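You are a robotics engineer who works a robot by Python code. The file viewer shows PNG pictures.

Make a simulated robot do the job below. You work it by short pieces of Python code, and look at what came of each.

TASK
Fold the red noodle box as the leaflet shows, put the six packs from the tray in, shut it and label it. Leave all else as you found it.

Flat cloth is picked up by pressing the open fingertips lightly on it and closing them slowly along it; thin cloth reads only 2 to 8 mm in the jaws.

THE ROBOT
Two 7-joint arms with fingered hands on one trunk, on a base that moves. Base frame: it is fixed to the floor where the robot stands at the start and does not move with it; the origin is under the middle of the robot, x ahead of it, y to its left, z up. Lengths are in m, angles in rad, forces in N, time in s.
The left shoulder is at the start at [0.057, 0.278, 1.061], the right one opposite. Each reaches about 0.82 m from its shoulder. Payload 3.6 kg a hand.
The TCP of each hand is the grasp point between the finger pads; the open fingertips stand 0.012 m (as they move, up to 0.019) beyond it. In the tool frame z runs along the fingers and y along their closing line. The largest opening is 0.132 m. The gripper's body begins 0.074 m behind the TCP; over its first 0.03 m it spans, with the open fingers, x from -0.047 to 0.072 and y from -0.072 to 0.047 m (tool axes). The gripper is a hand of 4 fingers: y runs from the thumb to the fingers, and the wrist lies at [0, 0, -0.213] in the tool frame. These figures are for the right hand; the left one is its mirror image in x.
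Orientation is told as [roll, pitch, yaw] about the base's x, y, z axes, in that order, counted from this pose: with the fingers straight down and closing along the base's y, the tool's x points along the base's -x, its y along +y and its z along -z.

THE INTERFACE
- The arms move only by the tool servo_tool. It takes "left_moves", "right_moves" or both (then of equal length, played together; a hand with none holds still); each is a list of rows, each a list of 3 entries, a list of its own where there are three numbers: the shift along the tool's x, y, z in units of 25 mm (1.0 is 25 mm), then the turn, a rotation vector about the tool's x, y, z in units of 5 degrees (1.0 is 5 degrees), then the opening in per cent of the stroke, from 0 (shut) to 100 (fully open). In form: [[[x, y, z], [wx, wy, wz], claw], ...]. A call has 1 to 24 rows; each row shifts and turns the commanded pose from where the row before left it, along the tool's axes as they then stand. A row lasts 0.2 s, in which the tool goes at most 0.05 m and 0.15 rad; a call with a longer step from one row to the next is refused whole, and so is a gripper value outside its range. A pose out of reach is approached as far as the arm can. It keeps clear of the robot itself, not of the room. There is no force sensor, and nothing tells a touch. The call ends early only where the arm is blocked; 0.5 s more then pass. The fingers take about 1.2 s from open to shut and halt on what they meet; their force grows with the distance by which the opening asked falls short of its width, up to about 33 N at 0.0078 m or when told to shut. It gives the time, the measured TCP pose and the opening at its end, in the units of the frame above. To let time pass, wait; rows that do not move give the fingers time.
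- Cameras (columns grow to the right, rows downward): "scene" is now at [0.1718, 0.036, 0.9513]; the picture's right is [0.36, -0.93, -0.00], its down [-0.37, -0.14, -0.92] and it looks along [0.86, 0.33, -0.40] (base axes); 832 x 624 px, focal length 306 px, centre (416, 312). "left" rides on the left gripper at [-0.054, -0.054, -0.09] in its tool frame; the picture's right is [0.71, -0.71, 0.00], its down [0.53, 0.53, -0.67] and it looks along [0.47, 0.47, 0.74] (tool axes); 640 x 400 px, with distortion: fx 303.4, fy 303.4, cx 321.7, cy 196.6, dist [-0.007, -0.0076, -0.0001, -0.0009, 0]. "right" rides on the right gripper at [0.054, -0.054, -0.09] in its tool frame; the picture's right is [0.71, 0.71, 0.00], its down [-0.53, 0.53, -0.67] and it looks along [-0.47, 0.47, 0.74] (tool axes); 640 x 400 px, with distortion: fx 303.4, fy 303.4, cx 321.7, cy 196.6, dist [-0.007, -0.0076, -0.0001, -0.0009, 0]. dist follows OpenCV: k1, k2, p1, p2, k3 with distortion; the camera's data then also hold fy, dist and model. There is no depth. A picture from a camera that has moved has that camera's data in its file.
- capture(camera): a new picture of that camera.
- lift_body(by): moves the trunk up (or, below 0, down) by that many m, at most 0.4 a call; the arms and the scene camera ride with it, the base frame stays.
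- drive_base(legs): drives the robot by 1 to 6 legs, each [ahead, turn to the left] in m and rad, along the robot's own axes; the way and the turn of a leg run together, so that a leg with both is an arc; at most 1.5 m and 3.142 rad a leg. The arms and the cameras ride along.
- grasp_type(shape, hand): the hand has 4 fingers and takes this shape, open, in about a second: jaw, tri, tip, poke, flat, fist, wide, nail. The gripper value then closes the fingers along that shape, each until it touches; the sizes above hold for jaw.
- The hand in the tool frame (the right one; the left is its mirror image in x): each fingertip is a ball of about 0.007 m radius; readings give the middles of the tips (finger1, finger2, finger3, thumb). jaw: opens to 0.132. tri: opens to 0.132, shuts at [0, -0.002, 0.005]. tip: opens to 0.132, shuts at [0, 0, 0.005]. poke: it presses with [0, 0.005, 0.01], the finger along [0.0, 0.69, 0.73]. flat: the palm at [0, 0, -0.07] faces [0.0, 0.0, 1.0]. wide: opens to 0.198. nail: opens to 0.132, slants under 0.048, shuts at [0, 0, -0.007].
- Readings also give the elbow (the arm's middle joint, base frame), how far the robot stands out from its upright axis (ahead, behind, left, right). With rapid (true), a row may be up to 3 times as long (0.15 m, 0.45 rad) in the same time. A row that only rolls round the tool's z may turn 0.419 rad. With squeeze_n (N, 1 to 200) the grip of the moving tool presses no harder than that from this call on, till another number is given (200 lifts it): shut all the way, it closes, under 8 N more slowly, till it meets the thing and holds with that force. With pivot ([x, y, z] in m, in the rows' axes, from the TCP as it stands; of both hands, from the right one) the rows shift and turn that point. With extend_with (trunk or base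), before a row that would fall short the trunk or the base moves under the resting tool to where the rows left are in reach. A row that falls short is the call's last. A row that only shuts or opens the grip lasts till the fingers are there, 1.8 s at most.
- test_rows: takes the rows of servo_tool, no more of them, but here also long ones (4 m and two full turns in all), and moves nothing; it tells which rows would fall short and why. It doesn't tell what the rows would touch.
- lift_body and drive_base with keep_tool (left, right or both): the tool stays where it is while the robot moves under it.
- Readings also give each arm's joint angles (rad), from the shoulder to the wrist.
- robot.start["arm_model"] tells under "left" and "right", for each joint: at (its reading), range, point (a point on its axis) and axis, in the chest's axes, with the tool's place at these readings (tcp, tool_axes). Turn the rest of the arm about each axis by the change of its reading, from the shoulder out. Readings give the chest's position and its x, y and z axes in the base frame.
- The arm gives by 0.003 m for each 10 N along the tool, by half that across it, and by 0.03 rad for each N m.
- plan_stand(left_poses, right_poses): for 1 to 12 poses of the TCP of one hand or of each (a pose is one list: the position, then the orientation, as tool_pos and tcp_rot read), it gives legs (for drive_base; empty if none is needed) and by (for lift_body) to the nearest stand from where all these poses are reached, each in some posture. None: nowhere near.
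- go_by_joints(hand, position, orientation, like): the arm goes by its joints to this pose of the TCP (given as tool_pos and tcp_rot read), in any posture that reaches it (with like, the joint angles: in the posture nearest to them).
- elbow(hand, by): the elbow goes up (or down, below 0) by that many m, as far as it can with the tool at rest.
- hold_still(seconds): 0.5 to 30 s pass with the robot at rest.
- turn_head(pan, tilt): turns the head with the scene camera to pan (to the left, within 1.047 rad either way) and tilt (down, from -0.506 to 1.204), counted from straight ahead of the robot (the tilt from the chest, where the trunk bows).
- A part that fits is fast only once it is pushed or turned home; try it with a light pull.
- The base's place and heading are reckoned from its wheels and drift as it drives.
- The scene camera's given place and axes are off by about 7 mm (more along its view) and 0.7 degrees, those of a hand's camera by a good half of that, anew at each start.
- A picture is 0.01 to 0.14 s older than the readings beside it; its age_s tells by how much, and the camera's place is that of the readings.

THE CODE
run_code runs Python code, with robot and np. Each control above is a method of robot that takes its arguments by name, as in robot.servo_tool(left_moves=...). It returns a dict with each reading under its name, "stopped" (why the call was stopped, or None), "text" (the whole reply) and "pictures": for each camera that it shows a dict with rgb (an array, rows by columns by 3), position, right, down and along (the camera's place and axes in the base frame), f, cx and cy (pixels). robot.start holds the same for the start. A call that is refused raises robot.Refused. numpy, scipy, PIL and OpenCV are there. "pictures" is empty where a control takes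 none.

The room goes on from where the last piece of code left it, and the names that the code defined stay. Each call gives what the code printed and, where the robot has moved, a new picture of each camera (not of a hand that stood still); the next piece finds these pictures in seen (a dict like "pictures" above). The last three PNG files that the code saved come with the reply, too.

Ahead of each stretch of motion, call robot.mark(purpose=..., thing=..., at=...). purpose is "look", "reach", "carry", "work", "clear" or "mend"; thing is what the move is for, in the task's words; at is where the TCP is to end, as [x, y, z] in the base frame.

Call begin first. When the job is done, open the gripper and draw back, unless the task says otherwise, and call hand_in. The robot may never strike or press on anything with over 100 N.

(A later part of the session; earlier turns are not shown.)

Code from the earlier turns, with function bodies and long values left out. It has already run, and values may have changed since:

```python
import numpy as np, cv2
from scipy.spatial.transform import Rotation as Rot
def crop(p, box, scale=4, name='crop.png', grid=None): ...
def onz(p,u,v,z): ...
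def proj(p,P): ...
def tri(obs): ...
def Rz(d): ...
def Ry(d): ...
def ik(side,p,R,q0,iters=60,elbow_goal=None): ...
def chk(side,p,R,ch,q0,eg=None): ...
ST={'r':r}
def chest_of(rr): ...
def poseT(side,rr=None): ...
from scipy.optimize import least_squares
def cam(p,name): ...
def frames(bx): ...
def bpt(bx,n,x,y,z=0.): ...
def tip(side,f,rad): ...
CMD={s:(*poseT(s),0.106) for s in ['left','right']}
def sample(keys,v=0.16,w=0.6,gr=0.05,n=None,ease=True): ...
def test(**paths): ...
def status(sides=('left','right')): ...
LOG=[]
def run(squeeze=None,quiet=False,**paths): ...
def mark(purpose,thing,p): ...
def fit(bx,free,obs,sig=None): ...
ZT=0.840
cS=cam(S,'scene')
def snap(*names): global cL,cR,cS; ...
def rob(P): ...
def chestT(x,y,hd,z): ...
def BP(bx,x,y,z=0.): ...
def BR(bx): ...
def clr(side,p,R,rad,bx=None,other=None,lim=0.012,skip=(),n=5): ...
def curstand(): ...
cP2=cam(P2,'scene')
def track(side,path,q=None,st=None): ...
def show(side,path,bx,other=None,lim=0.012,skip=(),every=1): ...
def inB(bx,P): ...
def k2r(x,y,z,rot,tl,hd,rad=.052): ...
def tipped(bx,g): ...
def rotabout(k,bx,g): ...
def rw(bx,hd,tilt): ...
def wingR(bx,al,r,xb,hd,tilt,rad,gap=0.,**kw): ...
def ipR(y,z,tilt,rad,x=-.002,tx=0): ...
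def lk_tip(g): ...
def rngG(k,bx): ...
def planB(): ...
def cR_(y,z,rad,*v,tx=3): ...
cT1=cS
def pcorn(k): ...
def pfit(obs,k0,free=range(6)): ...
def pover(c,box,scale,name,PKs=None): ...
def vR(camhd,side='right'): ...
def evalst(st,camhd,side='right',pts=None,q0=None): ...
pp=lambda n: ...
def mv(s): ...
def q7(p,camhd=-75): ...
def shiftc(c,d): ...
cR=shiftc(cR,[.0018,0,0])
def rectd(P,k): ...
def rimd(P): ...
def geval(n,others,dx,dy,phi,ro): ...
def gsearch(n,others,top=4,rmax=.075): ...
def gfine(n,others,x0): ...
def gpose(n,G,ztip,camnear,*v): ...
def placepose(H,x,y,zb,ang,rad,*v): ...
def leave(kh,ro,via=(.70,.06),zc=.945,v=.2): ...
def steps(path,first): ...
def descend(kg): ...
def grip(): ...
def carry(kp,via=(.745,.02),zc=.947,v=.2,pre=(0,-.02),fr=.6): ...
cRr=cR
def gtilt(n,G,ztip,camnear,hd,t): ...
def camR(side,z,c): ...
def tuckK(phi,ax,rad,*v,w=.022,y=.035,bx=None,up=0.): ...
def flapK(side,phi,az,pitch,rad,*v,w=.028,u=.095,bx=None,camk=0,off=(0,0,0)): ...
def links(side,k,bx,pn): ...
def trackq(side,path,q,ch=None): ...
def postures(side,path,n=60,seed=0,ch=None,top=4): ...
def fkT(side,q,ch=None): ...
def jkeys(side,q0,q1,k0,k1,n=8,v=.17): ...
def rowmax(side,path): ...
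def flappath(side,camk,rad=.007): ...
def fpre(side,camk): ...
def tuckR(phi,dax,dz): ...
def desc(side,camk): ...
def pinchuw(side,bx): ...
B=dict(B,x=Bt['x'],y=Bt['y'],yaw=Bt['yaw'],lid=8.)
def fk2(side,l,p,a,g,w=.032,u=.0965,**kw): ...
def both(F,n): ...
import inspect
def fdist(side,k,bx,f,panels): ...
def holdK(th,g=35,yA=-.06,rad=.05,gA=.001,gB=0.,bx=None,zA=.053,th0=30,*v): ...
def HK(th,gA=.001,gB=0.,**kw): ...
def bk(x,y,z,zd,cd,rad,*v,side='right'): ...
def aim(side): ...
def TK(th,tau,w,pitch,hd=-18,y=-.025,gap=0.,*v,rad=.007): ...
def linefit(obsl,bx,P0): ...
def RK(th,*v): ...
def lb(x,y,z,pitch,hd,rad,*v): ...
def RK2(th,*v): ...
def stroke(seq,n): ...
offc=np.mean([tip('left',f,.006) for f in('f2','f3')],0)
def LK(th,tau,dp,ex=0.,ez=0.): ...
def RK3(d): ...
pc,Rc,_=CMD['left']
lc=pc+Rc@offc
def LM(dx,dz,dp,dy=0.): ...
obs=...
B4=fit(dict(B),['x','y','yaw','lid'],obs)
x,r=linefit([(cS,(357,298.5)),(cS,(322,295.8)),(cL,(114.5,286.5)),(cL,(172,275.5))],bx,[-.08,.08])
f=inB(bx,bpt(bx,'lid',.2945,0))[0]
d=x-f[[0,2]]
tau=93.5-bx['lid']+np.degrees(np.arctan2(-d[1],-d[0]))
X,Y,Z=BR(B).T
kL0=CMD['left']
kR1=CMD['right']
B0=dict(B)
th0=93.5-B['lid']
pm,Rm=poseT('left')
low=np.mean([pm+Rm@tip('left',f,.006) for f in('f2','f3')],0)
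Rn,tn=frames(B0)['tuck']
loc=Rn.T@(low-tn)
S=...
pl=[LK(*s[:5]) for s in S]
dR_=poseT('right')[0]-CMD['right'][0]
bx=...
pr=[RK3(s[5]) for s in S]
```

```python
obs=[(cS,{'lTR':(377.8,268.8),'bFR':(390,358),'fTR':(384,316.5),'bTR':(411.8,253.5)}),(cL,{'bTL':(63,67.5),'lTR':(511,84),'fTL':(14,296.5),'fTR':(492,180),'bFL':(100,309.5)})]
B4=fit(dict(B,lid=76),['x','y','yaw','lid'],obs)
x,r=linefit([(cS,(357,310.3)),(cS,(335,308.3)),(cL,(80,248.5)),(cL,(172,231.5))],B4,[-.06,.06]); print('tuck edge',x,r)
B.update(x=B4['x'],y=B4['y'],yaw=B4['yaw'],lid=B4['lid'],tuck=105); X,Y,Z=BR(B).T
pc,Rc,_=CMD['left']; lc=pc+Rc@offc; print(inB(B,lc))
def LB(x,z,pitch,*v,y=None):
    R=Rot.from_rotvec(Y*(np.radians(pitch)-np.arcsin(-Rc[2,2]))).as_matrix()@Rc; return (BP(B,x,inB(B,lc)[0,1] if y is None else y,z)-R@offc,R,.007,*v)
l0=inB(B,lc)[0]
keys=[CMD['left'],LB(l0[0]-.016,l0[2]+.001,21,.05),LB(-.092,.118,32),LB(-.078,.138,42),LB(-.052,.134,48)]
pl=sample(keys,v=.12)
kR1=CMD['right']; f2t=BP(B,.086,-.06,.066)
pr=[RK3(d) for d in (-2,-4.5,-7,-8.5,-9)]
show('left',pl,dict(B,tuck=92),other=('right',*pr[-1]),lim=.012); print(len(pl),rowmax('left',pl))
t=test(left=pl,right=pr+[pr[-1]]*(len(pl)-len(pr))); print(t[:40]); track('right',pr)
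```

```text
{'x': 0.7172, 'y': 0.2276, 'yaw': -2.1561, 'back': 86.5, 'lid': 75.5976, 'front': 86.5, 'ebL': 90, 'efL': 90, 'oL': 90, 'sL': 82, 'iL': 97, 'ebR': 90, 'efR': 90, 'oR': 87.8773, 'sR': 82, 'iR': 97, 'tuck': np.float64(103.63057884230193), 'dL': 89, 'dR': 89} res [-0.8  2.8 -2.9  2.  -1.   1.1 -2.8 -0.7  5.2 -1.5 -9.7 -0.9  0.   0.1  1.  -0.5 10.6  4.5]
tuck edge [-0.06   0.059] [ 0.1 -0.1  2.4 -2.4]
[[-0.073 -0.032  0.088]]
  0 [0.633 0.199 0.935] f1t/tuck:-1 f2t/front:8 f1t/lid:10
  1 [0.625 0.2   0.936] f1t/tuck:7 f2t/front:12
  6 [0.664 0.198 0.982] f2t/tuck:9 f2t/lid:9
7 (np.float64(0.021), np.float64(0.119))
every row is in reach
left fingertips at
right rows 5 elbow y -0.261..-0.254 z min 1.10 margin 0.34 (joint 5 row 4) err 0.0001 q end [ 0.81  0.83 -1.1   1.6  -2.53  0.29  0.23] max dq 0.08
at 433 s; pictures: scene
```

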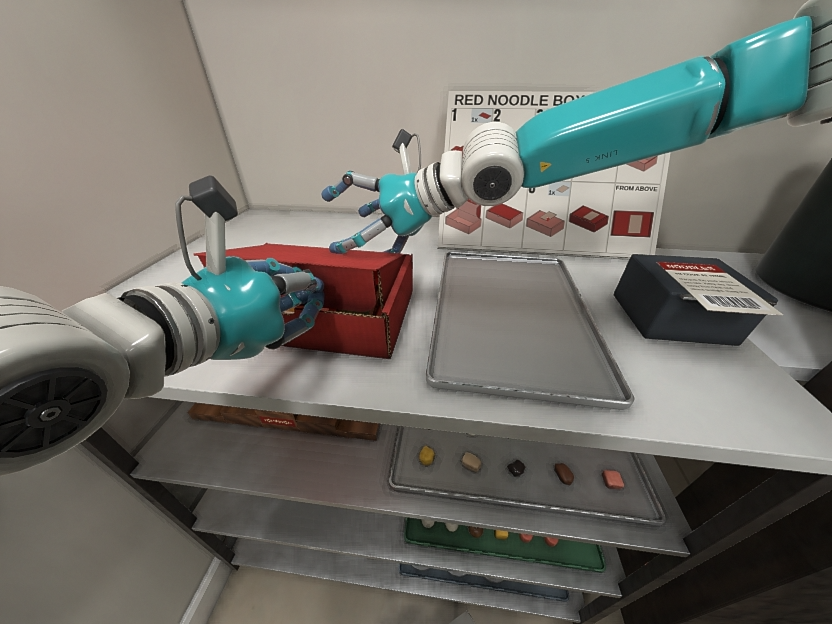

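```python
pl0=[LB(l0[0]-.0015,l0[2]-.002,20),LB(l0[0]-.004,l0[2]-.004,21),LB(l0[0]-.009,l0[2]-.005,22),LB(l0[0]-.016,l0[2]-.004,23)]
keys=[pl0[-1],LB(l0[0]-.024,l0[2]+.004,26,.06),LB(-.094,.116,34),LB(-.078,.134,43),LB(-.052,.130,48)]
pl=pl0+sample(keys,v=.12,ease=False)
pr=[RK3(d) for d in (-2.5,-5,-7.5,-9.5,-11,-11.5)]
show('left',pl,dict(B,lid=78,tuck=92),other=('right',*pr[-1]),lim=.012); print(len(pl),rowmax('left',pl))
t=test(left=pl,right=pr+[pr[-1]]*(len(pl)-len(pr))); print(t[:40])
if t.startswith('every'):
    mark('work','lid of the red noodle box',pl[-1][0]); run(left=pl,right=pr); print(ST['r']['right_fingertips'])
    snap(); crop(cS,(190,220,430,370),5,'a.png',10)
```

```text
0 [0.639 0.199 0.933] f1t/tuck:-6 f1t/lid:2 f2t/front:4
  1 [0.636 0.199 0.931] f1t/tuck:-4 f2t/front:3 f1t/lid:4
  2 [0.631 0.199 0.93 ] f1t/tuck:0 f2t/front:4 f1t/lid:9
  3 [0.624 0.2   0.931] f1t/tuck:7 f2t/front:7
  8 [0.664 0.198 0.978] f2t/tuck:12 f2t/lid:12
9 (np.float64(0.023), np.float64(0.109))
every row is in reach
left fingertips at
left p [0.665 0.197 0.979] dev mm [ 1.3 -0.9  1. ] rot dev deg [0.18 0.22 0.22] open 0.0 elbow [0.29  0.362 1.017] q [ 0.74  0.12 -0.69  1.69  0.55 -1.33  2.6 ]
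right p [0.792 0.197 0.942] dev mm [ 2.2 -1.8  4. ] rot dev deg [ 0.54 -0.09 -0.01] open 0.0941 elbow [ 0.681 -0.267  1.094] q [ 0.76  0.82 -1.03  1.63 -2.56  0.32  0.18]
[[0.0534, 0.0002, 0.006], [0.0003, 0.0545, 0.0044], [-0.0542, -0.0009, 0.005], [-0.0004, -0.0528, 0.0061]]
at 436 s; pictures: scene, right, left, a.png
```

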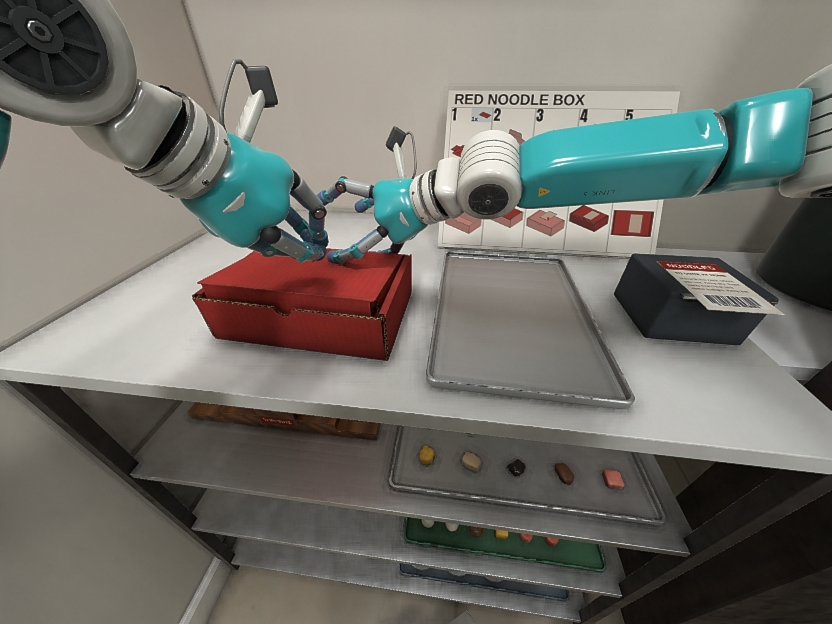

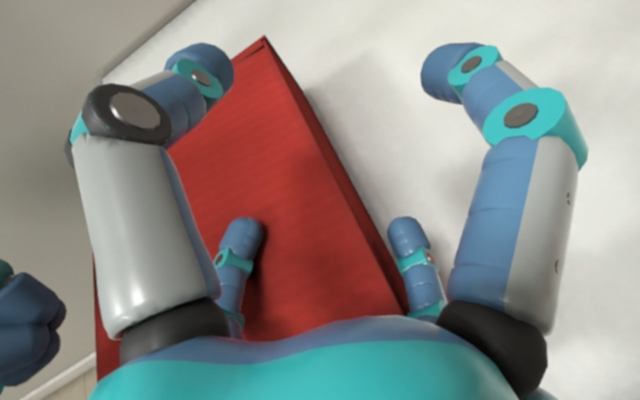

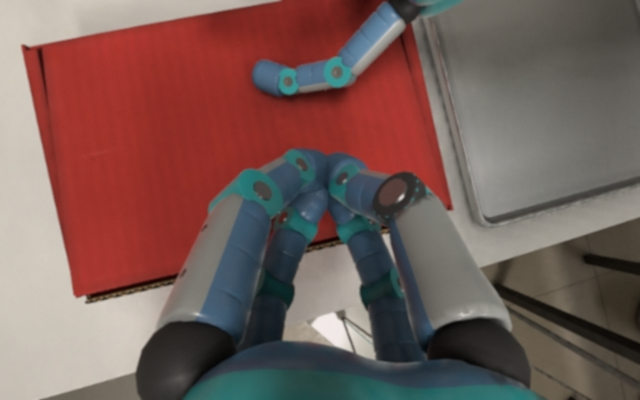

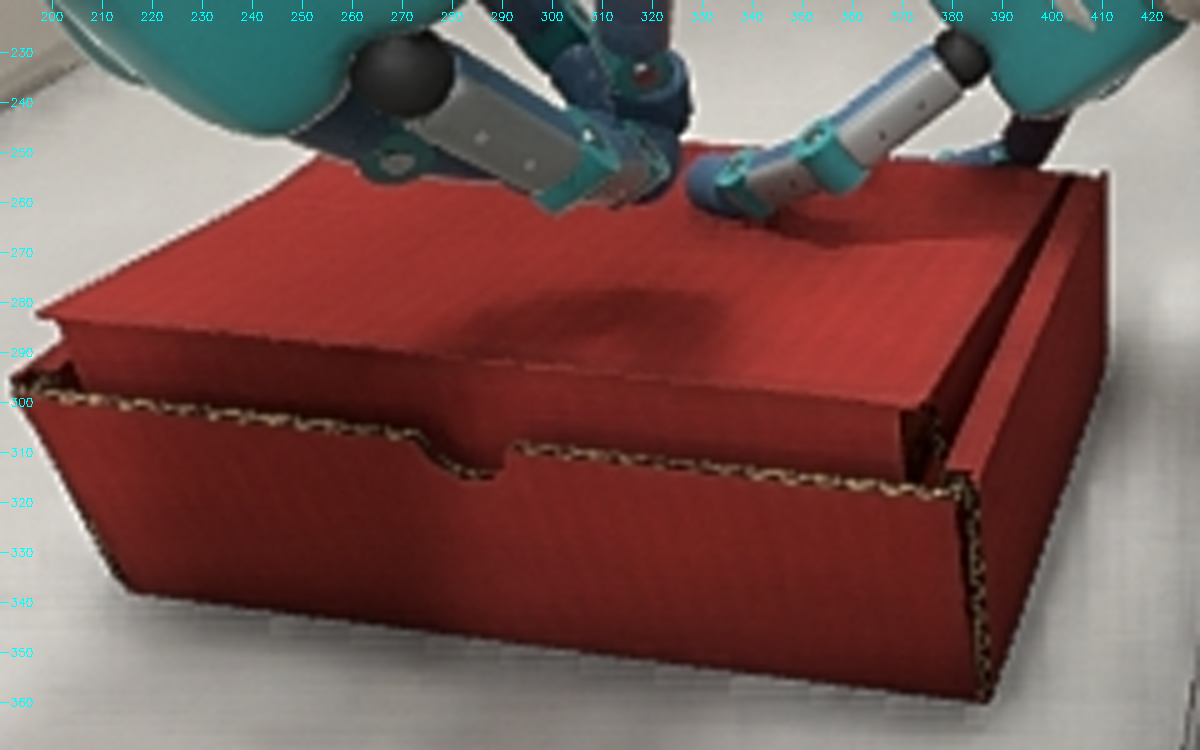

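```python
obs=[(cS,{'lTL':(196.9,282.5),'lTR':(375.9,300.1),'fTL':(193.5,297.9),'fTR':(380.5,317.9),'bFL':(215.1,337.5),'bFR':(386.5,359.5),'bTR':(410.9,254.1),'nL':(272.5,306.1),'nR':(292.9,308.9)}),(cL,{'bTL':(23,45),'fTL':(87,301)}),(cR,{'bTL':(264,36)})]
B4=fit(dict(B,lid=87),['x','y','yaw','lid'],obs)
B.update(x=B4['x'],y=B4['y'],yaw=B4['yaw'],lid=B4['lid'],tuck=85); X,Y,Z=BR(B).T
pc,Rc,_=CMD['left']; lc=pc+Rc@offc; print(inB(B,lc))
keys=[CMD['left'],LB(-.048,.102,55),LB(-.050,.073,57,.045)]
pl=sample(keys,v=.12)
show('left',pl[-3:],dict(B,lid=94),other=('right',*CMD['right']),lim=.012); track('left',pl)
t=test(left=pl); print(t[:40])
if t.startswith('every'):
    mark('work','lid of the red noodle box',pl[-1][0]); run(left=pl); status(['right']); print(ST['r']['right_fingertips'])
    snap(); crop(cS,(190,220,430,370),5,'a.png',10)
```

```text
{'x': 0.717, 'y': 0.2304, 'yaw': -1.9059, 'back': 86.5, 'lid': 87.9072, 'front': 86.5, 'ebL': 90, 'efL': 90, 'oL': 90, 'sL': 82, 'iL': 97, 'ebR': 90, 'efR': 90, 'oR': 87.8773, 'sR': 82, 'iR': 97, 'tuck': 105, 'dL': 89, 'dR': 89} res [ 3.3  0.5 -0.5 -1.1 -1.7  0.7  0.3 -0.6 -0.4  2.3 -1.4  0.1 -4.  -1.6  1.   0.6 -1.5 -0.4  2.4 -0.6  0.5  0.9  0.7 -1.5]
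[[-0.052 -0.035  0.13 ]]
  0 [0.668 0.198 0.926] f2t/lid:0 f2t/tuck:6 f3t/front:12
  1 [0.668 0.198 0.921] f2t/lid:-4 f2t/tuck:1 f3m/front:7
  2 [0.667 0.198 0.92 ] f2t/lid:-5 f2t/tuck:0 f3m/front:6
left rows 6 elbow y 0.348..0.356 z min 1.02 margin 0.42 (joint 7 row 0) err 0.0002 q end [ 0.77  0.08 -0.72  1.48  0.61 -1.33  2.55] max dq 0.09
every row is in reach
left fingertips at
left p [0.668 0.197 0.922] dev mm [ 1.1 -1.3  1.5] rot dev deg [0.3  0.04 0.11] open 0.0 elbow [0.301 0.346 1.023] q [ 0.77  0.07 -0.71  1.49  0.6  -1.35  2.55]
right p [0.79  0.198 0.939] dev mm [ 0.4 -0.5  0.8] rot dev deg [-0.18 -0.58  0.11] open 0.0976 elbow [ 0.68  -0.266  1.092] q [ 0.76  0.82 -1.03  1.62 -2.56  0.33  0.18]
[[0.0534, 0.0002, 0.006], [0.0003, 0.0542, 0.0063], [-0.0581, -0.0004, 0.0054], [-0.0004, -0.0528, 0.0061]]
at 437 s; pictures: scene, right, left, a.png
```

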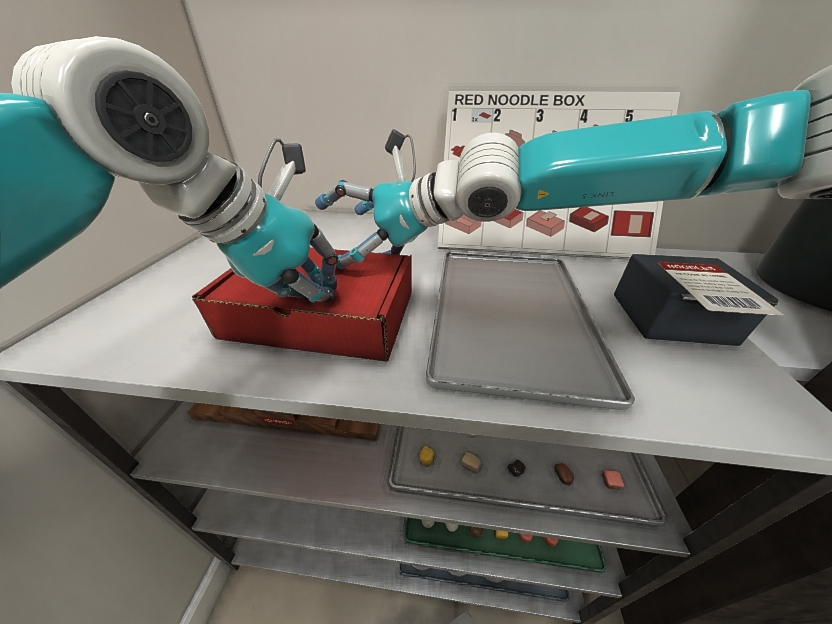

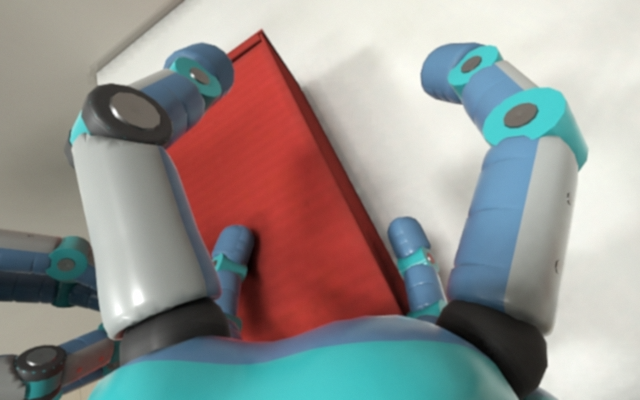

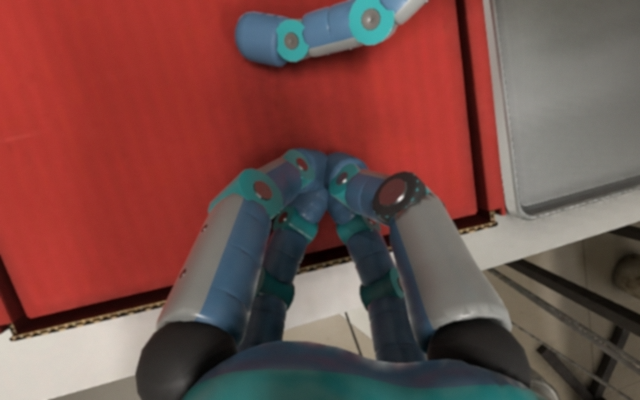

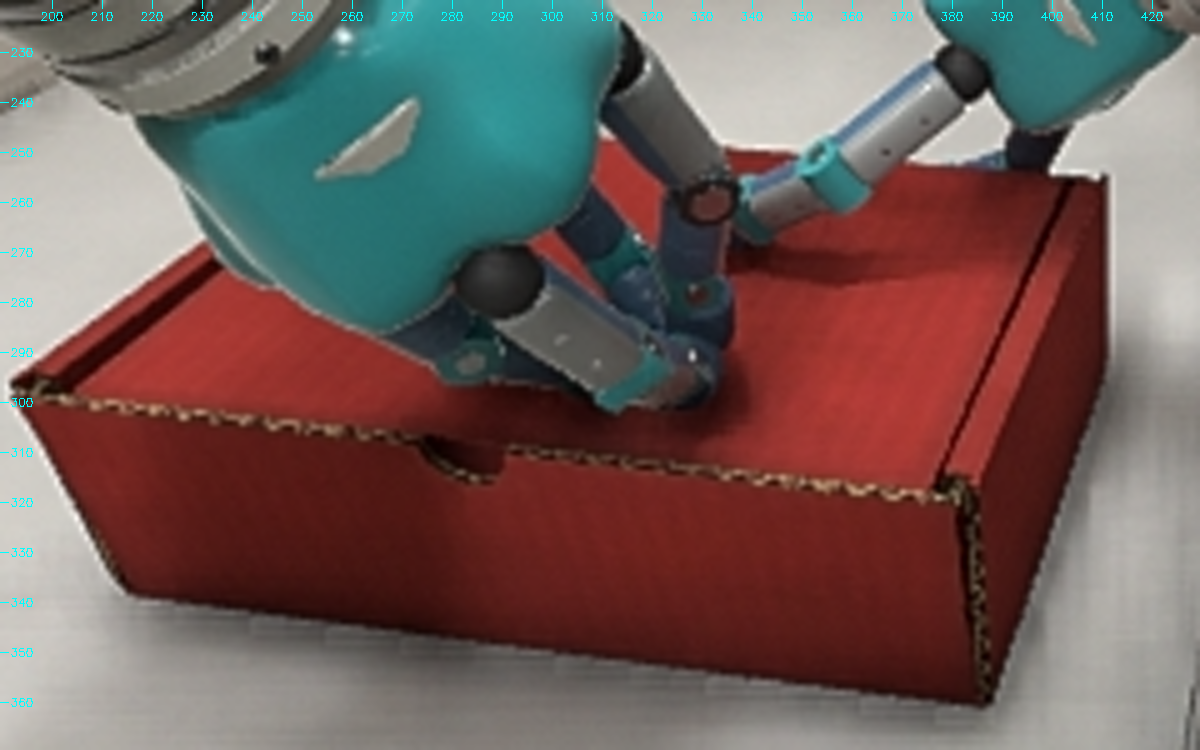

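```python
crop(cS,(600,235,800,360),7,'a.png',10)
crop(cT1,(435,170,675,255),6,'b.png',10)
import os; print(sorted(os.listdir('.'))[:80])
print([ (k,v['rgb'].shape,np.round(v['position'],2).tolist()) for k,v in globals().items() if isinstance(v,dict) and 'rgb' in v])
```

```text
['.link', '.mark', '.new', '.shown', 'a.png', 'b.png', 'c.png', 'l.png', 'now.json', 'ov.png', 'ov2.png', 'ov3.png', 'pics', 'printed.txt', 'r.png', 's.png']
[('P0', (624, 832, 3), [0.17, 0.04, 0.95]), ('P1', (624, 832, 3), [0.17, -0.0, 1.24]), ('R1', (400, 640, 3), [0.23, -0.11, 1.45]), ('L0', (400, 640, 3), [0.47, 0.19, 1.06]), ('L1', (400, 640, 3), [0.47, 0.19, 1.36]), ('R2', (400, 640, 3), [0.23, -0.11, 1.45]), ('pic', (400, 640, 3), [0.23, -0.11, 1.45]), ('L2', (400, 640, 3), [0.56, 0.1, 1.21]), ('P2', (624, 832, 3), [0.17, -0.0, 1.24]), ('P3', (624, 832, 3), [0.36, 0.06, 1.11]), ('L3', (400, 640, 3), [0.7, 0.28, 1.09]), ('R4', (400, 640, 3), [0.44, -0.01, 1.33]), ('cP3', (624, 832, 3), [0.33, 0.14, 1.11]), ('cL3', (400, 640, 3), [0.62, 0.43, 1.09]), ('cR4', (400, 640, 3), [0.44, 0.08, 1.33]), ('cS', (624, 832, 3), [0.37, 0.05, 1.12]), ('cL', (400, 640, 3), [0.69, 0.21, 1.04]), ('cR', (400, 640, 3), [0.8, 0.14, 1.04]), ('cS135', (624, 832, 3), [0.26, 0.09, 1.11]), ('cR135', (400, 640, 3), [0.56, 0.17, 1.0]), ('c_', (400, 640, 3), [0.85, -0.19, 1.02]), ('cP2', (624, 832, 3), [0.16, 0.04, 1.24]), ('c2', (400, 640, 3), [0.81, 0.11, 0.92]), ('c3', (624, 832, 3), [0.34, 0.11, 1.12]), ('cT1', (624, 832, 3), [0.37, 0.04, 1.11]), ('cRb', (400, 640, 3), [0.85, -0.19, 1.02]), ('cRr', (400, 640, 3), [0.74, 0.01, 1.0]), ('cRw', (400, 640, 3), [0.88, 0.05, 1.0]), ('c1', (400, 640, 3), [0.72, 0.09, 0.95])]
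at 437 s; pictures: a.png, b.png
```

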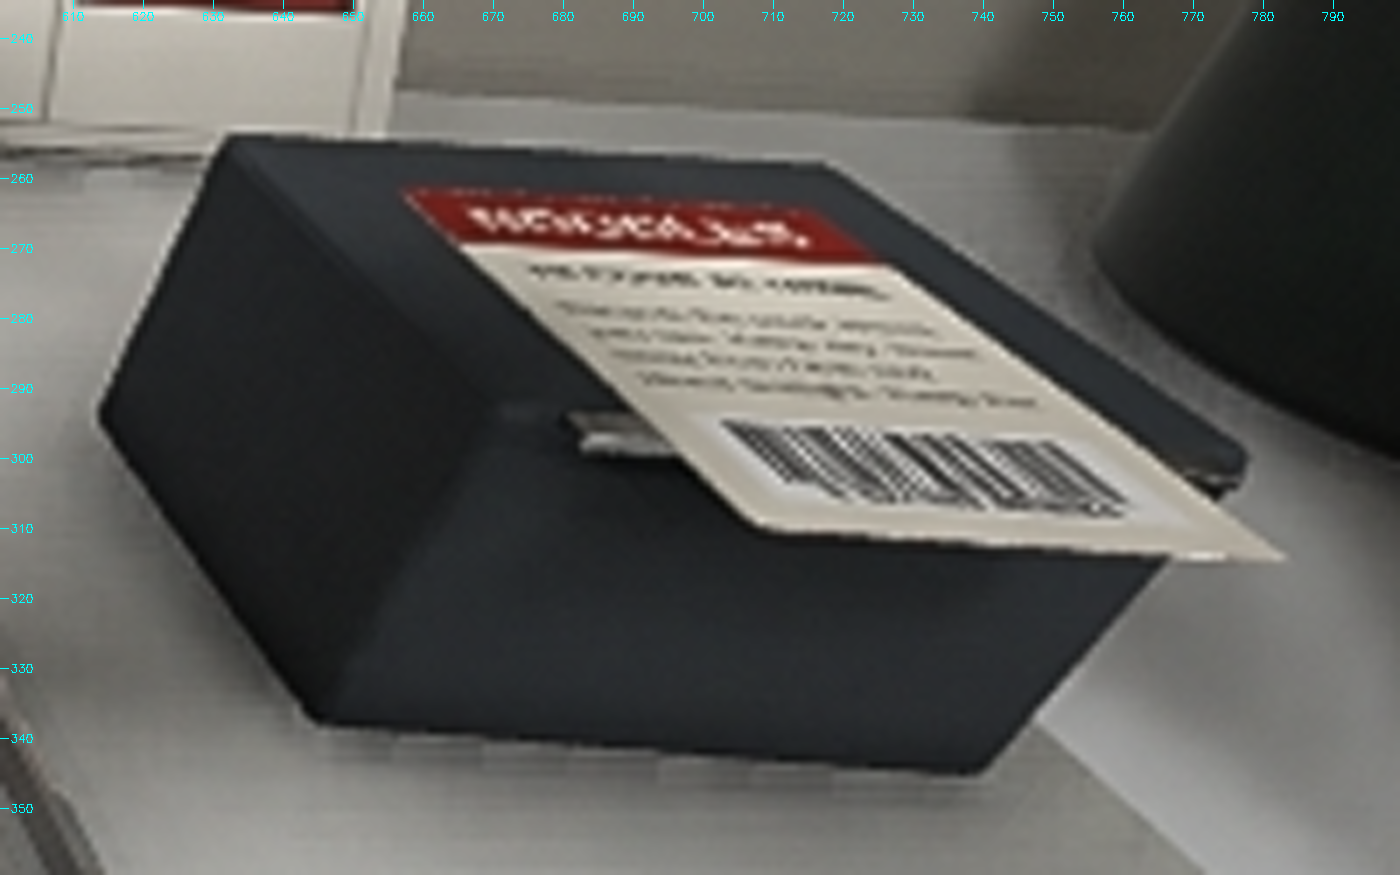

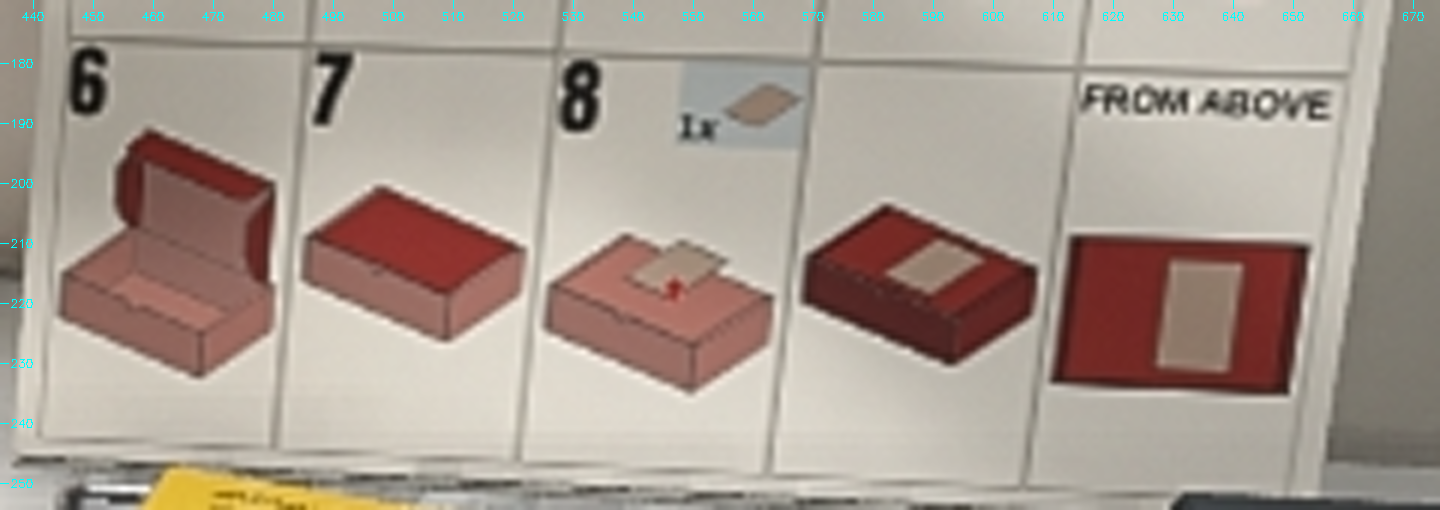

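```python
L=np.array([.735,-.27,.92]); LF=np.array([1.0,-.32,.9])
for k,v in list(globals().items()):
    if isinstance(v,dict) and 'rgb' in v and k[0]=='c':
        h,w=v['rgb'].shape[:2]; o=[]
        for P in (L,LF):
            d=(P-v['position'])@v['along']; u=proj(v,P)[0]
            o.append((u.round(0).tolist(),round(float(d),2)) if d>.03 and 0<u[0]<w and 0<u[1]<h else None)
        if any(o): print(k,np.round(v['position'],2),o)
out=[]
for i,rr in enumerate(LOG):
    for n,p in rr.get('pictures',{}).items():
        if n=='scene': continue
        c=cam(p,n); o=[]
        for P in (L,LF):
            d=(P-c['position'])@c['along']; u=proj(c,P)[0]
            o.append((u.round(0).tolist(),round(float(d),2)) if .03<d<.4 and 20<u[0]<620 and 20<u[1]<330 else None)
        if any(o): print(i,n,o)
```

```text
cL3 [0.62 0.43 1.09] [([334.0, 363.0], 0.64), ([427.0, 321.0], 0.76)]
cS [0.37 0.05 1.12] [([710.0, 283.0], 0.37), ([644.0, 222.0], 0.59)]
cL [0.69 0.21 1.04] [([286.0, 211.0], 0.14), None]
cS135 [0.26 0.09 1.11] [None, ([800.0, 232.0], 0.54)]
cP2 [0.16 0.04 1.24] [([637.0, 322.0], 0.59), ([616.0, 277.0], 0.81)]
cT1 [0.37 0.04 1.11] [([709.0, 281.0], 0.37), ([643.0, 221.0], 0.59)]
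cRr [0.74 0.01 1.  ] [([210.0, 368.0], 0.24), ([453.0, 389.0], 0.34)]
cRw [0.88 0.05 1.  ] [None, ([521.0, 379.0], 0.3)]
at 437 s; pictures: none, as the robot has not moved
```

```python
Hm=cv2.getPerspectiveTransform(np.float32([(1072,236),(1310,245),(1289,394),(1052,383)]),np.float32([(0,0),(1,0),(1,1),(0,1)]))
print(cv2.perspectiveTransform(np.float32([[(1169,260),(1243,263),(1229,374),(1156,370)]]),Hm))
crop(cP2,(580,295,700,375),10,'a.png',10)
crop(cRr,(100,280,400,400),4,'b.png',10)
crop(cS,(600,195,665,255),16,'c.png',5)
```

```text
[[[0.423 0.136]
  [0.733 0.137]
  [0.739 0.884]
  [0.432 0.88 ]]]
at 437 s; pictures: a.png, b.png, c.png
```

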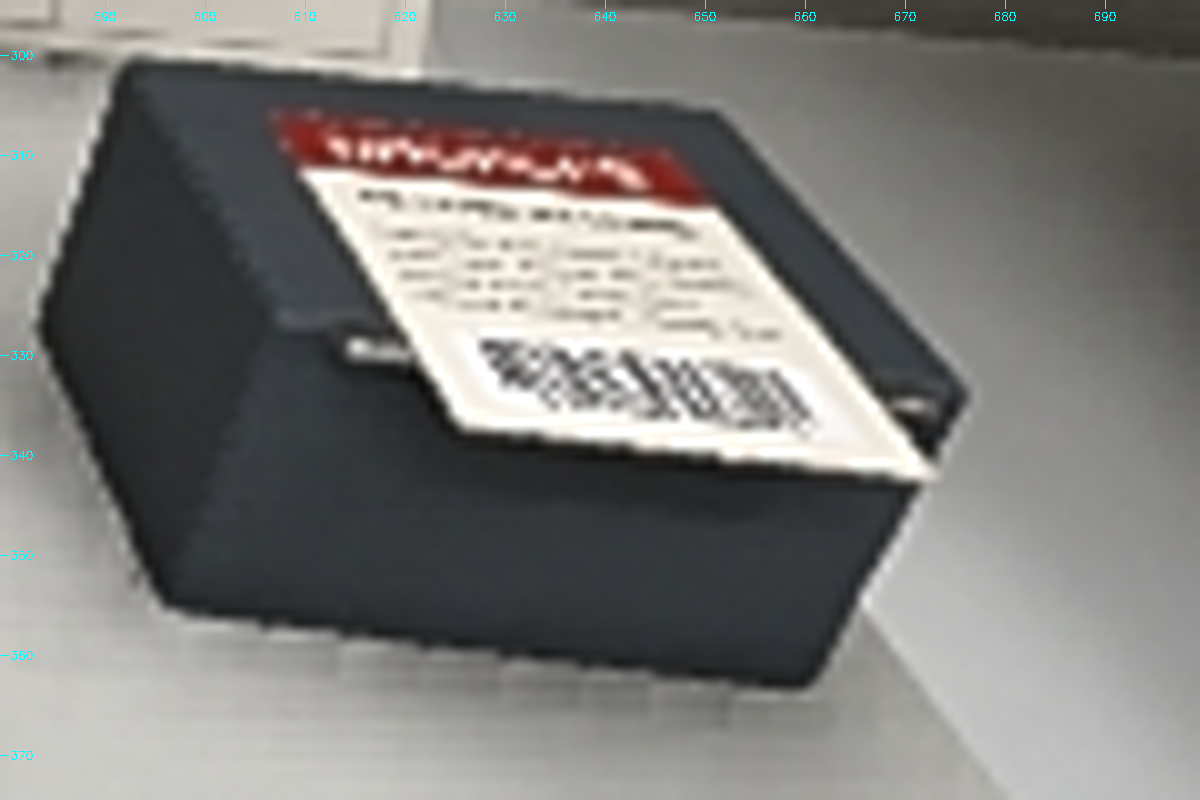

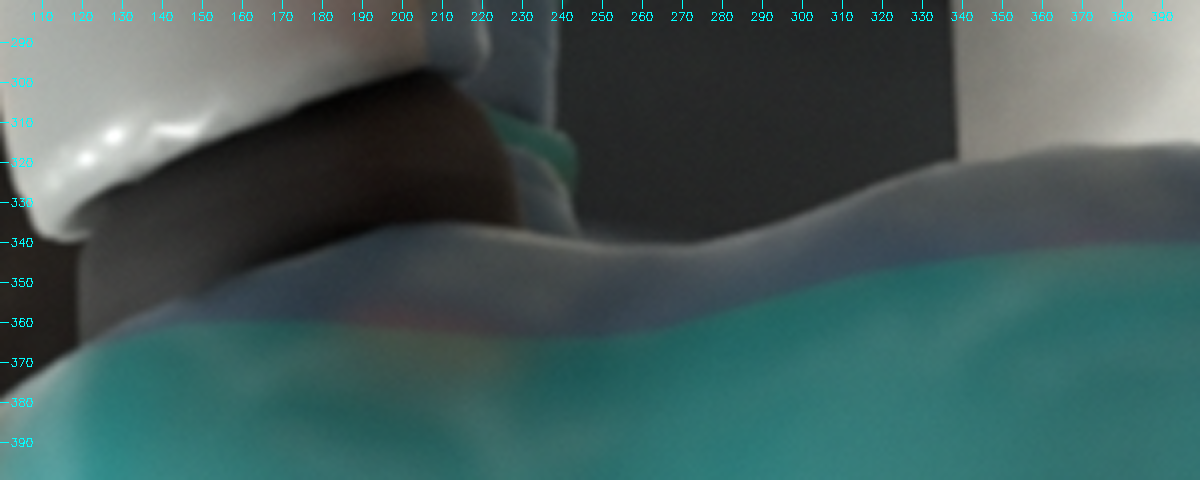

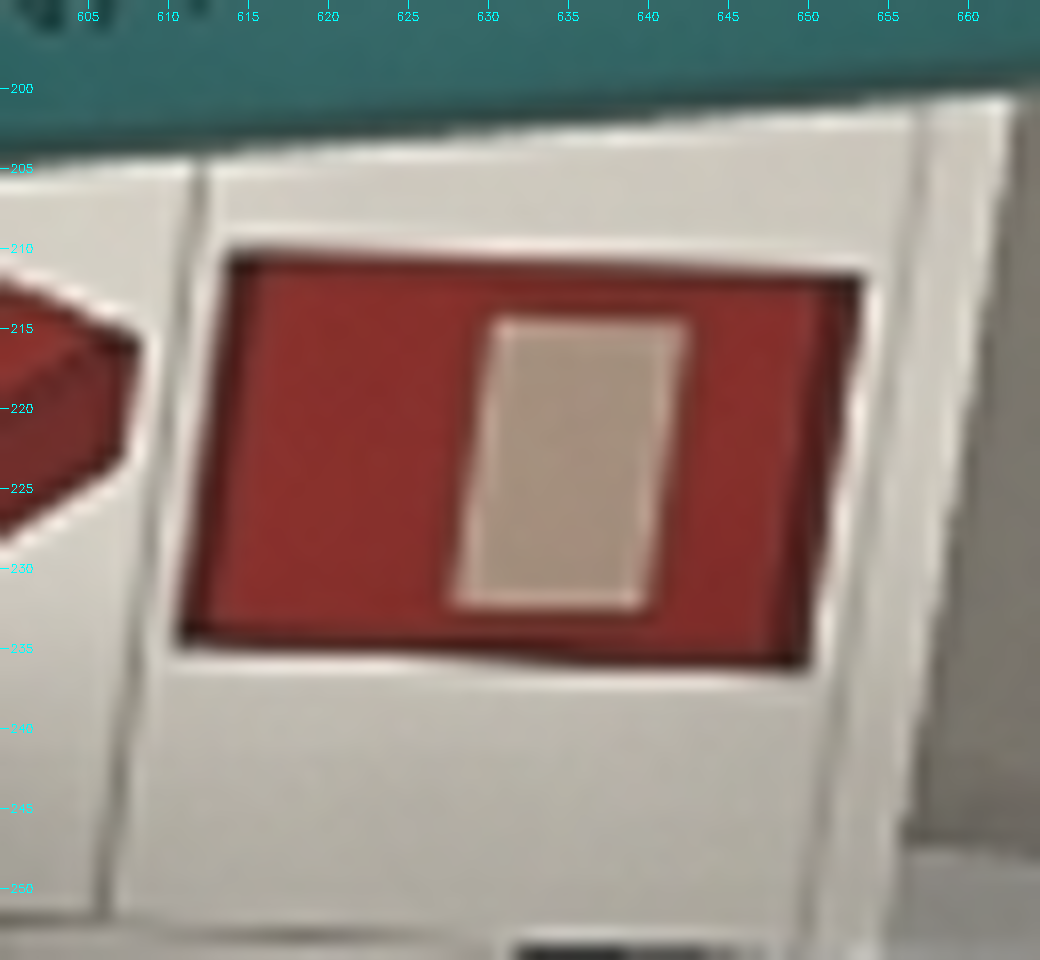

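```python
for nm,uv in {'bFL':(644.5,337.6),'bFR':(740.2,344.9),'bBL':(613.5,294.2)}.items(): print(nm,onz(cS,*uv,ZT).round(4))
def res(x):
    cx,cy,a,lx,ly,h=x; R=Rz(a); P=lambda i,j,z:np.array([cx,cy,ZT+z])+R@[i*lx/2,j*ly/2,0]
    O=[(P(-1,1,0),(644.5,337.6)),(P(-1,-1,0),(740.2,344.9)),(P(1,1,0),(613.5,294.2)),(P(1,1,h),(632.1,253.8)),(P(1,-1,h),(717.8,258.1)),(P(-1,-1,h),(777.6,300.5)),(P(-1,1,h),(669.8,292.4))]
    return np.concatenate([proj(cS,p)[0]-uv for p,uv in O])
s=least_squares(res,[.76,-.27,0,.1,.115,.08],x_scale=[.01,.01,5,.01,.01,.01]); print(s.x.round(4),s.fun.round(1)); DS=s.x
for z in (ZT+DS[5],ZT+DS[5]+.003):
    print(z,[onz(cS,*uv,z).round(4).tolist() for uv in [(708.1,309.9),(783.5,314.5),(715.9,264.8),(656.9,261.6),(682.1,296.2)]])
for a,b in [((708.1,309.9),(625.5,337.3)),((783.5,314.5),(673.3,342.3)),((715.9,264.8),(647.3,309.7)),((656.9,261.6),(606.5,305.7)),((644.5,337.6),(596.3,355.1))]: print(tri([(cS,*a),(cP2,*b)]))
```

```text
bFL [ 0.72  -0.222  0.84 ]
bFR [ 0.72 -0.34  0.84]
bBL [ 0.827 -0.222  0.84 ]
[ 0.774 -0.281 -0.248  0.107  0.118  0.071] [-0.5 -0.4 -0.7 -0.1 -0.1 -0.5 -0.1  0.   0.2  0.4  0.5 -0.3  0.6  0.7]
0.9112695211346374 [[0.6892, -0.2455, 0.9113], [0.6903, -0.3228, 0.9113], [0.8064, -0.3243, 0.9113], [0.8063, -0.2468, 0.9113], [0.7153, -0.2322, 0.9113]]
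0.9142695211346374 [[0.6845, -0.2412, 0.9143], [0.6856, -0.3173, 0.9143], [0.8001, -0.3189, 0.9143], [0.8, -0.2425, 0.9143], [0.7103, -0.2281, 0.9143]]
(array([ 0.668, -0.226,  0.925]), [0.08407183706331718, 0.05507174604608483])
(array([ 0.674, -0.303,  0.922]), [0.11470641683611081, 0.05429917520202328])
(array([ 0.783, -0.304,  0.923]), [0.7102460381277574, 0.44795981336788554])
(array([ 0.774, -0.224,  0.928]), [0.8299400812329781, 0.523457491247851])
(array([ 0.699, -0.206,  0.857]), [0.07091242711652249, 0.04604874424714275])
at 437 s; pictures: none, as the robot has not moved
```

```python
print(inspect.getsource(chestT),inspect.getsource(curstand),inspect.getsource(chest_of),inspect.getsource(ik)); print(curstand())
def hR(h,g,side='right',roll=0):
    a,b=np.radians(h),np.radians(g); z=np.array([np.cos(a)*np.cos(b),np.sin(a)*np.cos(b),-np.sin(b)]); return Rot.from_rotvec(z*np.radians(roll)).as_matrix()@camR(side,z,[0,0,1.])
LP=np.array([.702,-.283,.9125]); PP=BP(B,-.043,-.02,.085)
def pk(P,R,rad,*v): return (np.array(P,float)-R@[0,0,.005],R,rad,*v)
c0,C0=chest_of(ST['r'])
for dz in (0,.08,.15):
  for h in (0,15,28):
    R0=hR(h,12); R1=Rz(B['yaw'])@Ry(22)@R0
    path=sample([pk(LP+[-.05,0,.01],R0,.02),pk(LP,R0,.02),pk(LP+[-.02,0,.07],R0,.007),pk(PP+[0,0,.07],R1,.007),pk(PP,R1,.007)],v=.25)
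    print('dz',dz,'h',h); postures('right',path,n=40,ch=(c0+[0,0,dz],C0),top=3)
```

```text
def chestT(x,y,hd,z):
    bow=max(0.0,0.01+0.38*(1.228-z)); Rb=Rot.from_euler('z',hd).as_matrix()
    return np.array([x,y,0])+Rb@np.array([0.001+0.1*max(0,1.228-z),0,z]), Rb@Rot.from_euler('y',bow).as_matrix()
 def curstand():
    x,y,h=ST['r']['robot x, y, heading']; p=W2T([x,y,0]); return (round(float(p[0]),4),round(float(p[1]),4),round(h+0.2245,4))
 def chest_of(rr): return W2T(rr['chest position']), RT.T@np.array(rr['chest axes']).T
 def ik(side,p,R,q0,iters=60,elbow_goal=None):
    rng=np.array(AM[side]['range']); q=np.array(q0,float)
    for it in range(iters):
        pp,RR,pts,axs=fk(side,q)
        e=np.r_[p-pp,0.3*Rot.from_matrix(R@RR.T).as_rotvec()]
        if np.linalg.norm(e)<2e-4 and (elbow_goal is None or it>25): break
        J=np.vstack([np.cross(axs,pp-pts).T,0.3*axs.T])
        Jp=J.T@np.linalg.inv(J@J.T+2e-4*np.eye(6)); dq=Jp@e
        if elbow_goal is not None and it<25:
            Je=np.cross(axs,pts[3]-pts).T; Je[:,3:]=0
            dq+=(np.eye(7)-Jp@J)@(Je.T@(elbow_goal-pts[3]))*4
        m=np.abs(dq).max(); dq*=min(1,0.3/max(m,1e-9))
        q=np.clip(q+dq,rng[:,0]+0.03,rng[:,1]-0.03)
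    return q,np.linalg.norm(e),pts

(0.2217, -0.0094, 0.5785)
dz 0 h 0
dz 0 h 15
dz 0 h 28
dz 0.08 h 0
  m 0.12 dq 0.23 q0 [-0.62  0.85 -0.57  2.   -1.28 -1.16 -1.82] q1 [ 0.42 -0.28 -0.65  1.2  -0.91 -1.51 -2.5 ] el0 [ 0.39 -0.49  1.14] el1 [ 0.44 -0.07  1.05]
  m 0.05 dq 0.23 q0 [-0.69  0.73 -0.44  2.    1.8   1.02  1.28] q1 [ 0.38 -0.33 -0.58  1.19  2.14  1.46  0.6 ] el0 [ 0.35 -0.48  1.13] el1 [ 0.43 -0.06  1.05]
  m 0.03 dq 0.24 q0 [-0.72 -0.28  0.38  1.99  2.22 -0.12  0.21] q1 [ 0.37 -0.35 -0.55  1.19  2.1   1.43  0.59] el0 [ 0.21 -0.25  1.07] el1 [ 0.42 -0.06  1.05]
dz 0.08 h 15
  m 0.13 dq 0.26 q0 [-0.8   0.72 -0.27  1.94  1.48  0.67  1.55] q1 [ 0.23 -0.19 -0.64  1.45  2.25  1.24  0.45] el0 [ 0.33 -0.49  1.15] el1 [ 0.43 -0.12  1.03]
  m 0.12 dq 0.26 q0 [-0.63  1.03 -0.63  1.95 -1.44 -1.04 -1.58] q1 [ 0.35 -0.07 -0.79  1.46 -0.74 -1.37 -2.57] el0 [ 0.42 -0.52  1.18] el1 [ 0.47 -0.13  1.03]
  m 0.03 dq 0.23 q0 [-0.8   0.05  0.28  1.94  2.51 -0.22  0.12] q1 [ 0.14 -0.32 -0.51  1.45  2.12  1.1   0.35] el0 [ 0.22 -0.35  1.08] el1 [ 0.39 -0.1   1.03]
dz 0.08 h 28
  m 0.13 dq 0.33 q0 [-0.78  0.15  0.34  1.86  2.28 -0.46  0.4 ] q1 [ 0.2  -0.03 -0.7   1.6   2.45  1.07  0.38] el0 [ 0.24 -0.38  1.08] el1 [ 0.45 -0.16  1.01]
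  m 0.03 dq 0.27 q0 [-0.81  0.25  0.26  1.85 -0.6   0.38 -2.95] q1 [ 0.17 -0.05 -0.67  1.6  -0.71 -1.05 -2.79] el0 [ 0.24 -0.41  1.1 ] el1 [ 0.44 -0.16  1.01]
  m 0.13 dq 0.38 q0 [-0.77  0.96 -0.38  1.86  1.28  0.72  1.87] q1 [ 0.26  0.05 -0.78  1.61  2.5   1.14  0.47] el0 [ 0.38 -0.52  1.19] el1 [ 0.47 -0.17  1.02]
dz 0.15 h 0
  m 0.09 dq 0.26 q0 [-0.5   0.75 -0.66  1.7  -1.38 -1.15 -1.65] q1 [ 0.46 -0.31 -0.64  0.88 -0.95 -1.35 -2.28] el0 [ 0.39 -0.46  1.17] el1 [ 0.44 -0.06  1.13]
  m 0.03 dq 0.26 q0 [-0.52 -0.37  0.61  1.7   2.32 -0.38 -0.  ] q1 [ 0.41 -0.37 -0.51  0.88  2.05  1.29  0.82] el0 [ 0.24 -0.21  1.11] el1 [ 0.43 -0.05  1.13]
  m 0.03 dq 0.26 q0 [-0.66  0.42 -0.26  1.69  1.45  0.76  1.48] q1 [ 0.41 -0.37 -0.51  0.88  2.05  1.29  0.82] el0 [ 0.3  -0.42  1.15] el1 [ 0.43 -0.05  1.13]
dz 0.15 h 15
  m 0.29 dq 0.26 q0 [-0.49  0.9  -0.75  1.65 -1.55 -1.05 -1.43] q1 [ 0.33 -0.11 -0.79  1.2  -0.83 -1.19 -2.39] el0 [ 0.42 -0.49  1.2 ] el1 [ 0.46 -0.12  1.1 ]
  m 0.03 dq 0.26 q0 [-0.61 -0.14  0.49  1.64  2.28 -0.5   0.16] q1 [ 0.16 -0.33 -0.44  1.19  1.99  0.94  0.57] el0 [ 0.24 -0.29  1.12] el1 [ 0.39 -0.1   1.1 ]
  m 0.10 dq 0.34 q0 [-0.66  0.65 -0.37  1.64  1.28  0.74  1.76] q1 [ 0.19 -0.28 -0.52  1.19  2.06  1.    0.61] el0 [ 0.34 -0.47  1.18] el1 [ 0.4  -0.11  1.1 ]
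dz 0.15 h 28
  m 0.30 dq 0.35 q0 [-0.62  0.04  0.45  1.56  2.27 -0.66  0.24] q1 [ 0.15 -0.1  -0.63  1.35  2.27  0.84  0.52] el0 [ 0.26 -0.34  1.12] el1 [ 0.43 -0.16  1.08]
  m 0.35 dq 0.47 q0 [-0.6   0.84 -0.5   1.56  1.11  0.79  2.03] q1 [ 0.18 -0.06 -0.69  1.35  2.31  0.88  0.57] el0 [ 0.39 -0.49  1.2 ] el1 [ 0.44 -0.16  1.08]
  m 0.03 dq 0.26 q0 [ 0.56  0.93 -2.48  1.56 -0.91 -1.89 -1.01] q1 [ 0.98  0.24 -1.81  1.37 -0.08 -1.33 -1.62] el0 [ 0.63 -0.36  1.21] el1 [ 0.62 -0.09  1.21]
at 437 s; pictures: none, as the robot has not moved
```

```python
for hd in (.3,.15,0.0):
  ch=chestT(.2217,-.0094,hd,1.2317)
  for h in (15,25):
    R0=hR(h,12); R1=Rz(B['yaw'])@Ry(22)@R0
    path=sample([pk(LP+[-.05,0,.01],R0,.02),pk(LP,R0,.02),pk(LP+[-.02,0,.07],R0,.007),pk(PP+[0,0,.07],R1,.007),pk(PP,R1,.007)],v=.2)
    print('hd',hd,'h',h); postures('right',path,n=40,ch=ch,top=3)
  print(' left'); postures('left',[pk(BP(B,x,-.02,z),hR(-55,52,'left'),.007) for x,z in((.04,.13),(.04,.08),(0,.08),(-.05,.08))],n=30,ch=ch,top=2)
```

```text
hd 0.3 h 15
hd 0.3 h 25
 left
  m 0.73 dq 0.24 q0 [ 0.94  0.39 -0.58  1.27 -1.95  1.28 -1.37] q1 [ 0.66  0.51 -0.61  1.67 -2.04  1.25 -1.24] el0 [0.41 0.4  1.08] el1 [0.33 0.44 1.03]
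  m 0.84 dq 0.24 q0 [ 1.06  0.53 -0.87  1.28  1.42 -1.09  1.83] q1 [ 0.83  0.7  -0.92  1.67  1.28 -1.    2.01] el0 [0.41 0.43 1.13] el1 [0.35 0.48 1.09]
hd 0.15 h 15
  m 0.08 dq 0.19 q0 [-0.26  0.92 -0.49  2.14 -0.86 -0.55 -2.34] q1 [ 0.71 -0.31 -0.98  1.22 -0.46 -1.34 -2.65] el0 [ 0.27 -0.53  1.04] el1 [ 0.44 -0.12  1.01]
  m 0.08 dq 0.19 q0 [-0.21  0.99 -0.57  2.14  2.24  0.61  0.9 ] q1 [ 0.74 -0.3  -1.    1.22  2.71  1.35  0.51] el0 [ 0.29 -0.54  1.05] el1 [ 0.45 -0.12  1.02]
  m 0.03 dq 0.18 q0 [-0.38  0.63 -0.23  2.13 -0.44 -0.34 -2.97] q1 [ 0.66 -0.34 -0.92  1.22 -0.53 -1.31 -2.71] el0 [ 0.22 -0.47  0.99] el1 [ 0.43 -0.12  1.01]
hd 0.15 h 25
  m 0.06 dq 0.19 q0 [-0.34  0.84 -0.28  2.08 -0.56 -0.18 -2.69] q1 [ 0.66 -0.2  -0.99  1.37 -0.37 -1.2  -2.74] el0 [ 0.24 -0.52  1.03] el1 [ 0.45 -0.15  1.  ]
 left
  m 0.67 dq 0.22 q0 [ 0.77  0.55 -0.48  1.51 -1.99  1.32 -1.25] q1 [ 0.49  0.64 -0.49  1.84 -2.07  1.27 -1.16] el0 [0.42 0.43 1.06] el1 [0.34 0.46 1.02]
  m 0.46 dq 0.21 q0 [ 0.7   0.31 -0.18  1.5   0.9  -1.55  1.75] q1 [ 0.39  0.34 -0.2   1.84  0.87 -1.55  1.79] el0 [0.42 0.37 1.02] el1 [0.33 0.38 0.97]
hd 0.0 h 15
  m 0.03 dq 0.18 q0 [-0.09  0.79 -0.53  2.05 -0.59 -0.43 -2.67] q1 [ 0.92 -0.37 -1.16  1.05 -0.25 -1.27 -2.51] el0 [ 0.24 -0.5   1.  ] el1 [ 0.44 -0.12  1.05]
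hd 0.0 h 25
  m 0.11 dq 0.19 q0 [-0.07  0.88 -0.5   1.99 -0.48 -0.2  -2.72] q1 [ 0.78 -0.29 -1.08  1.21 -0.28 -1.11 -2.7 ] el0 [ 0.25 -0.52  1.02] el1 [ 0.44 -0.15  1.02]
 left
  m 0.51 dq 0.19 q0 [ 0.58  0.69 -0.33  1.7  -2.01  1.35 -1.17] q1 [ 0.29  0.74 -0.32  2.   -2.09  1.28 -1.1 ] el0 [0.44 0.44 1.05] el1 [0.35 0.47 1.01]
  m 0.49 dq 0.20 q0 [ 0.89  1.06 -0.96  1.72 -1.67  0.87 -1.02] q1 [ 0.69  1.19 -0.99  2.02 -1.92  0.73 -0.8 ] el0 [0.46 0.5  1.17] el1 [0.4  0.53 1.15]
at 437 s; pictures: none, as the robot has not moved
```

```python
def lpath(h):
    R0=hR(h,12); R1=Rz(B['yaw'])@Ry(20)@R0; Rm=Rz(8)@Ry(8)@R0
    return sample([pk(LP+[-.045,-.02,.01],R0,.02),pk(LP,R0,.02),pk(LP+[0,0,.05],R0,.007),pk([.73,-.12,.99],Rm,.007),pk([.71,.08,1.0],Rz(4)@R1,.007),pk(PP+[0,0,.06],R1,.007),pk(PP,R1,.007)],v=.2)
for (x,y,hd) in [(.2217,-.0094,.3),(.2217,-.0094,.22),(.185,-.027,.3),(.185,-.025,.22)]:
  for dz in (0,.05):
    ch=chestT(x,y,hd,1.2317+dz)
    print(x,y,'hd',hd,'dz',dz); postures('right',lpath(28),n=30,ch=ch,top=2)
    p=pk(BP(B,.04,-.02,.08),hR(-50,48,'left'),.007); print('   left reach',round(chk('left',*p[:2],ch,np.array([1.06,.53,-.87,1.28,1.42,-1.09,1.83]))[3],3))
```

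```text
0.2217 -0.0094 hd 0.3 dz 0
   left reach 0.516
0.2217 -0.0094 hd 0.3 dz 0.05
   left reach 0.534
0.2217 -0.0094 hd 0.22 dz 0
   left reach 0.495
0.2217 -0.0094 hd 0.22 dz 0.05
   left reach 0.514
0.185 -0.027 hd 0.3 dz 0
   left reach 0.553
0.185 -0.027 hd 0.3 dz 0.05
   left reach 0.57
0.185 -0.025 hd 0.22 dz 0
   left reach 0.531
0.185 -0.025 hd 0.22 dz 0.05
  m 0.03 dq 0.16 q0 [-0.32  0.7  -0.22  1.84 -0.36  0.02 -2.97] q1 [ 0.68 -0.15 -0.99  1.16 -0.42 -0.97 -2.61] el0 [ 0.24 -0.5   1.05] el1 [ 0.44 -0.16  1.05]
   left reach 0.549
at 437 s; pictures: none, as the robot has not moved
```

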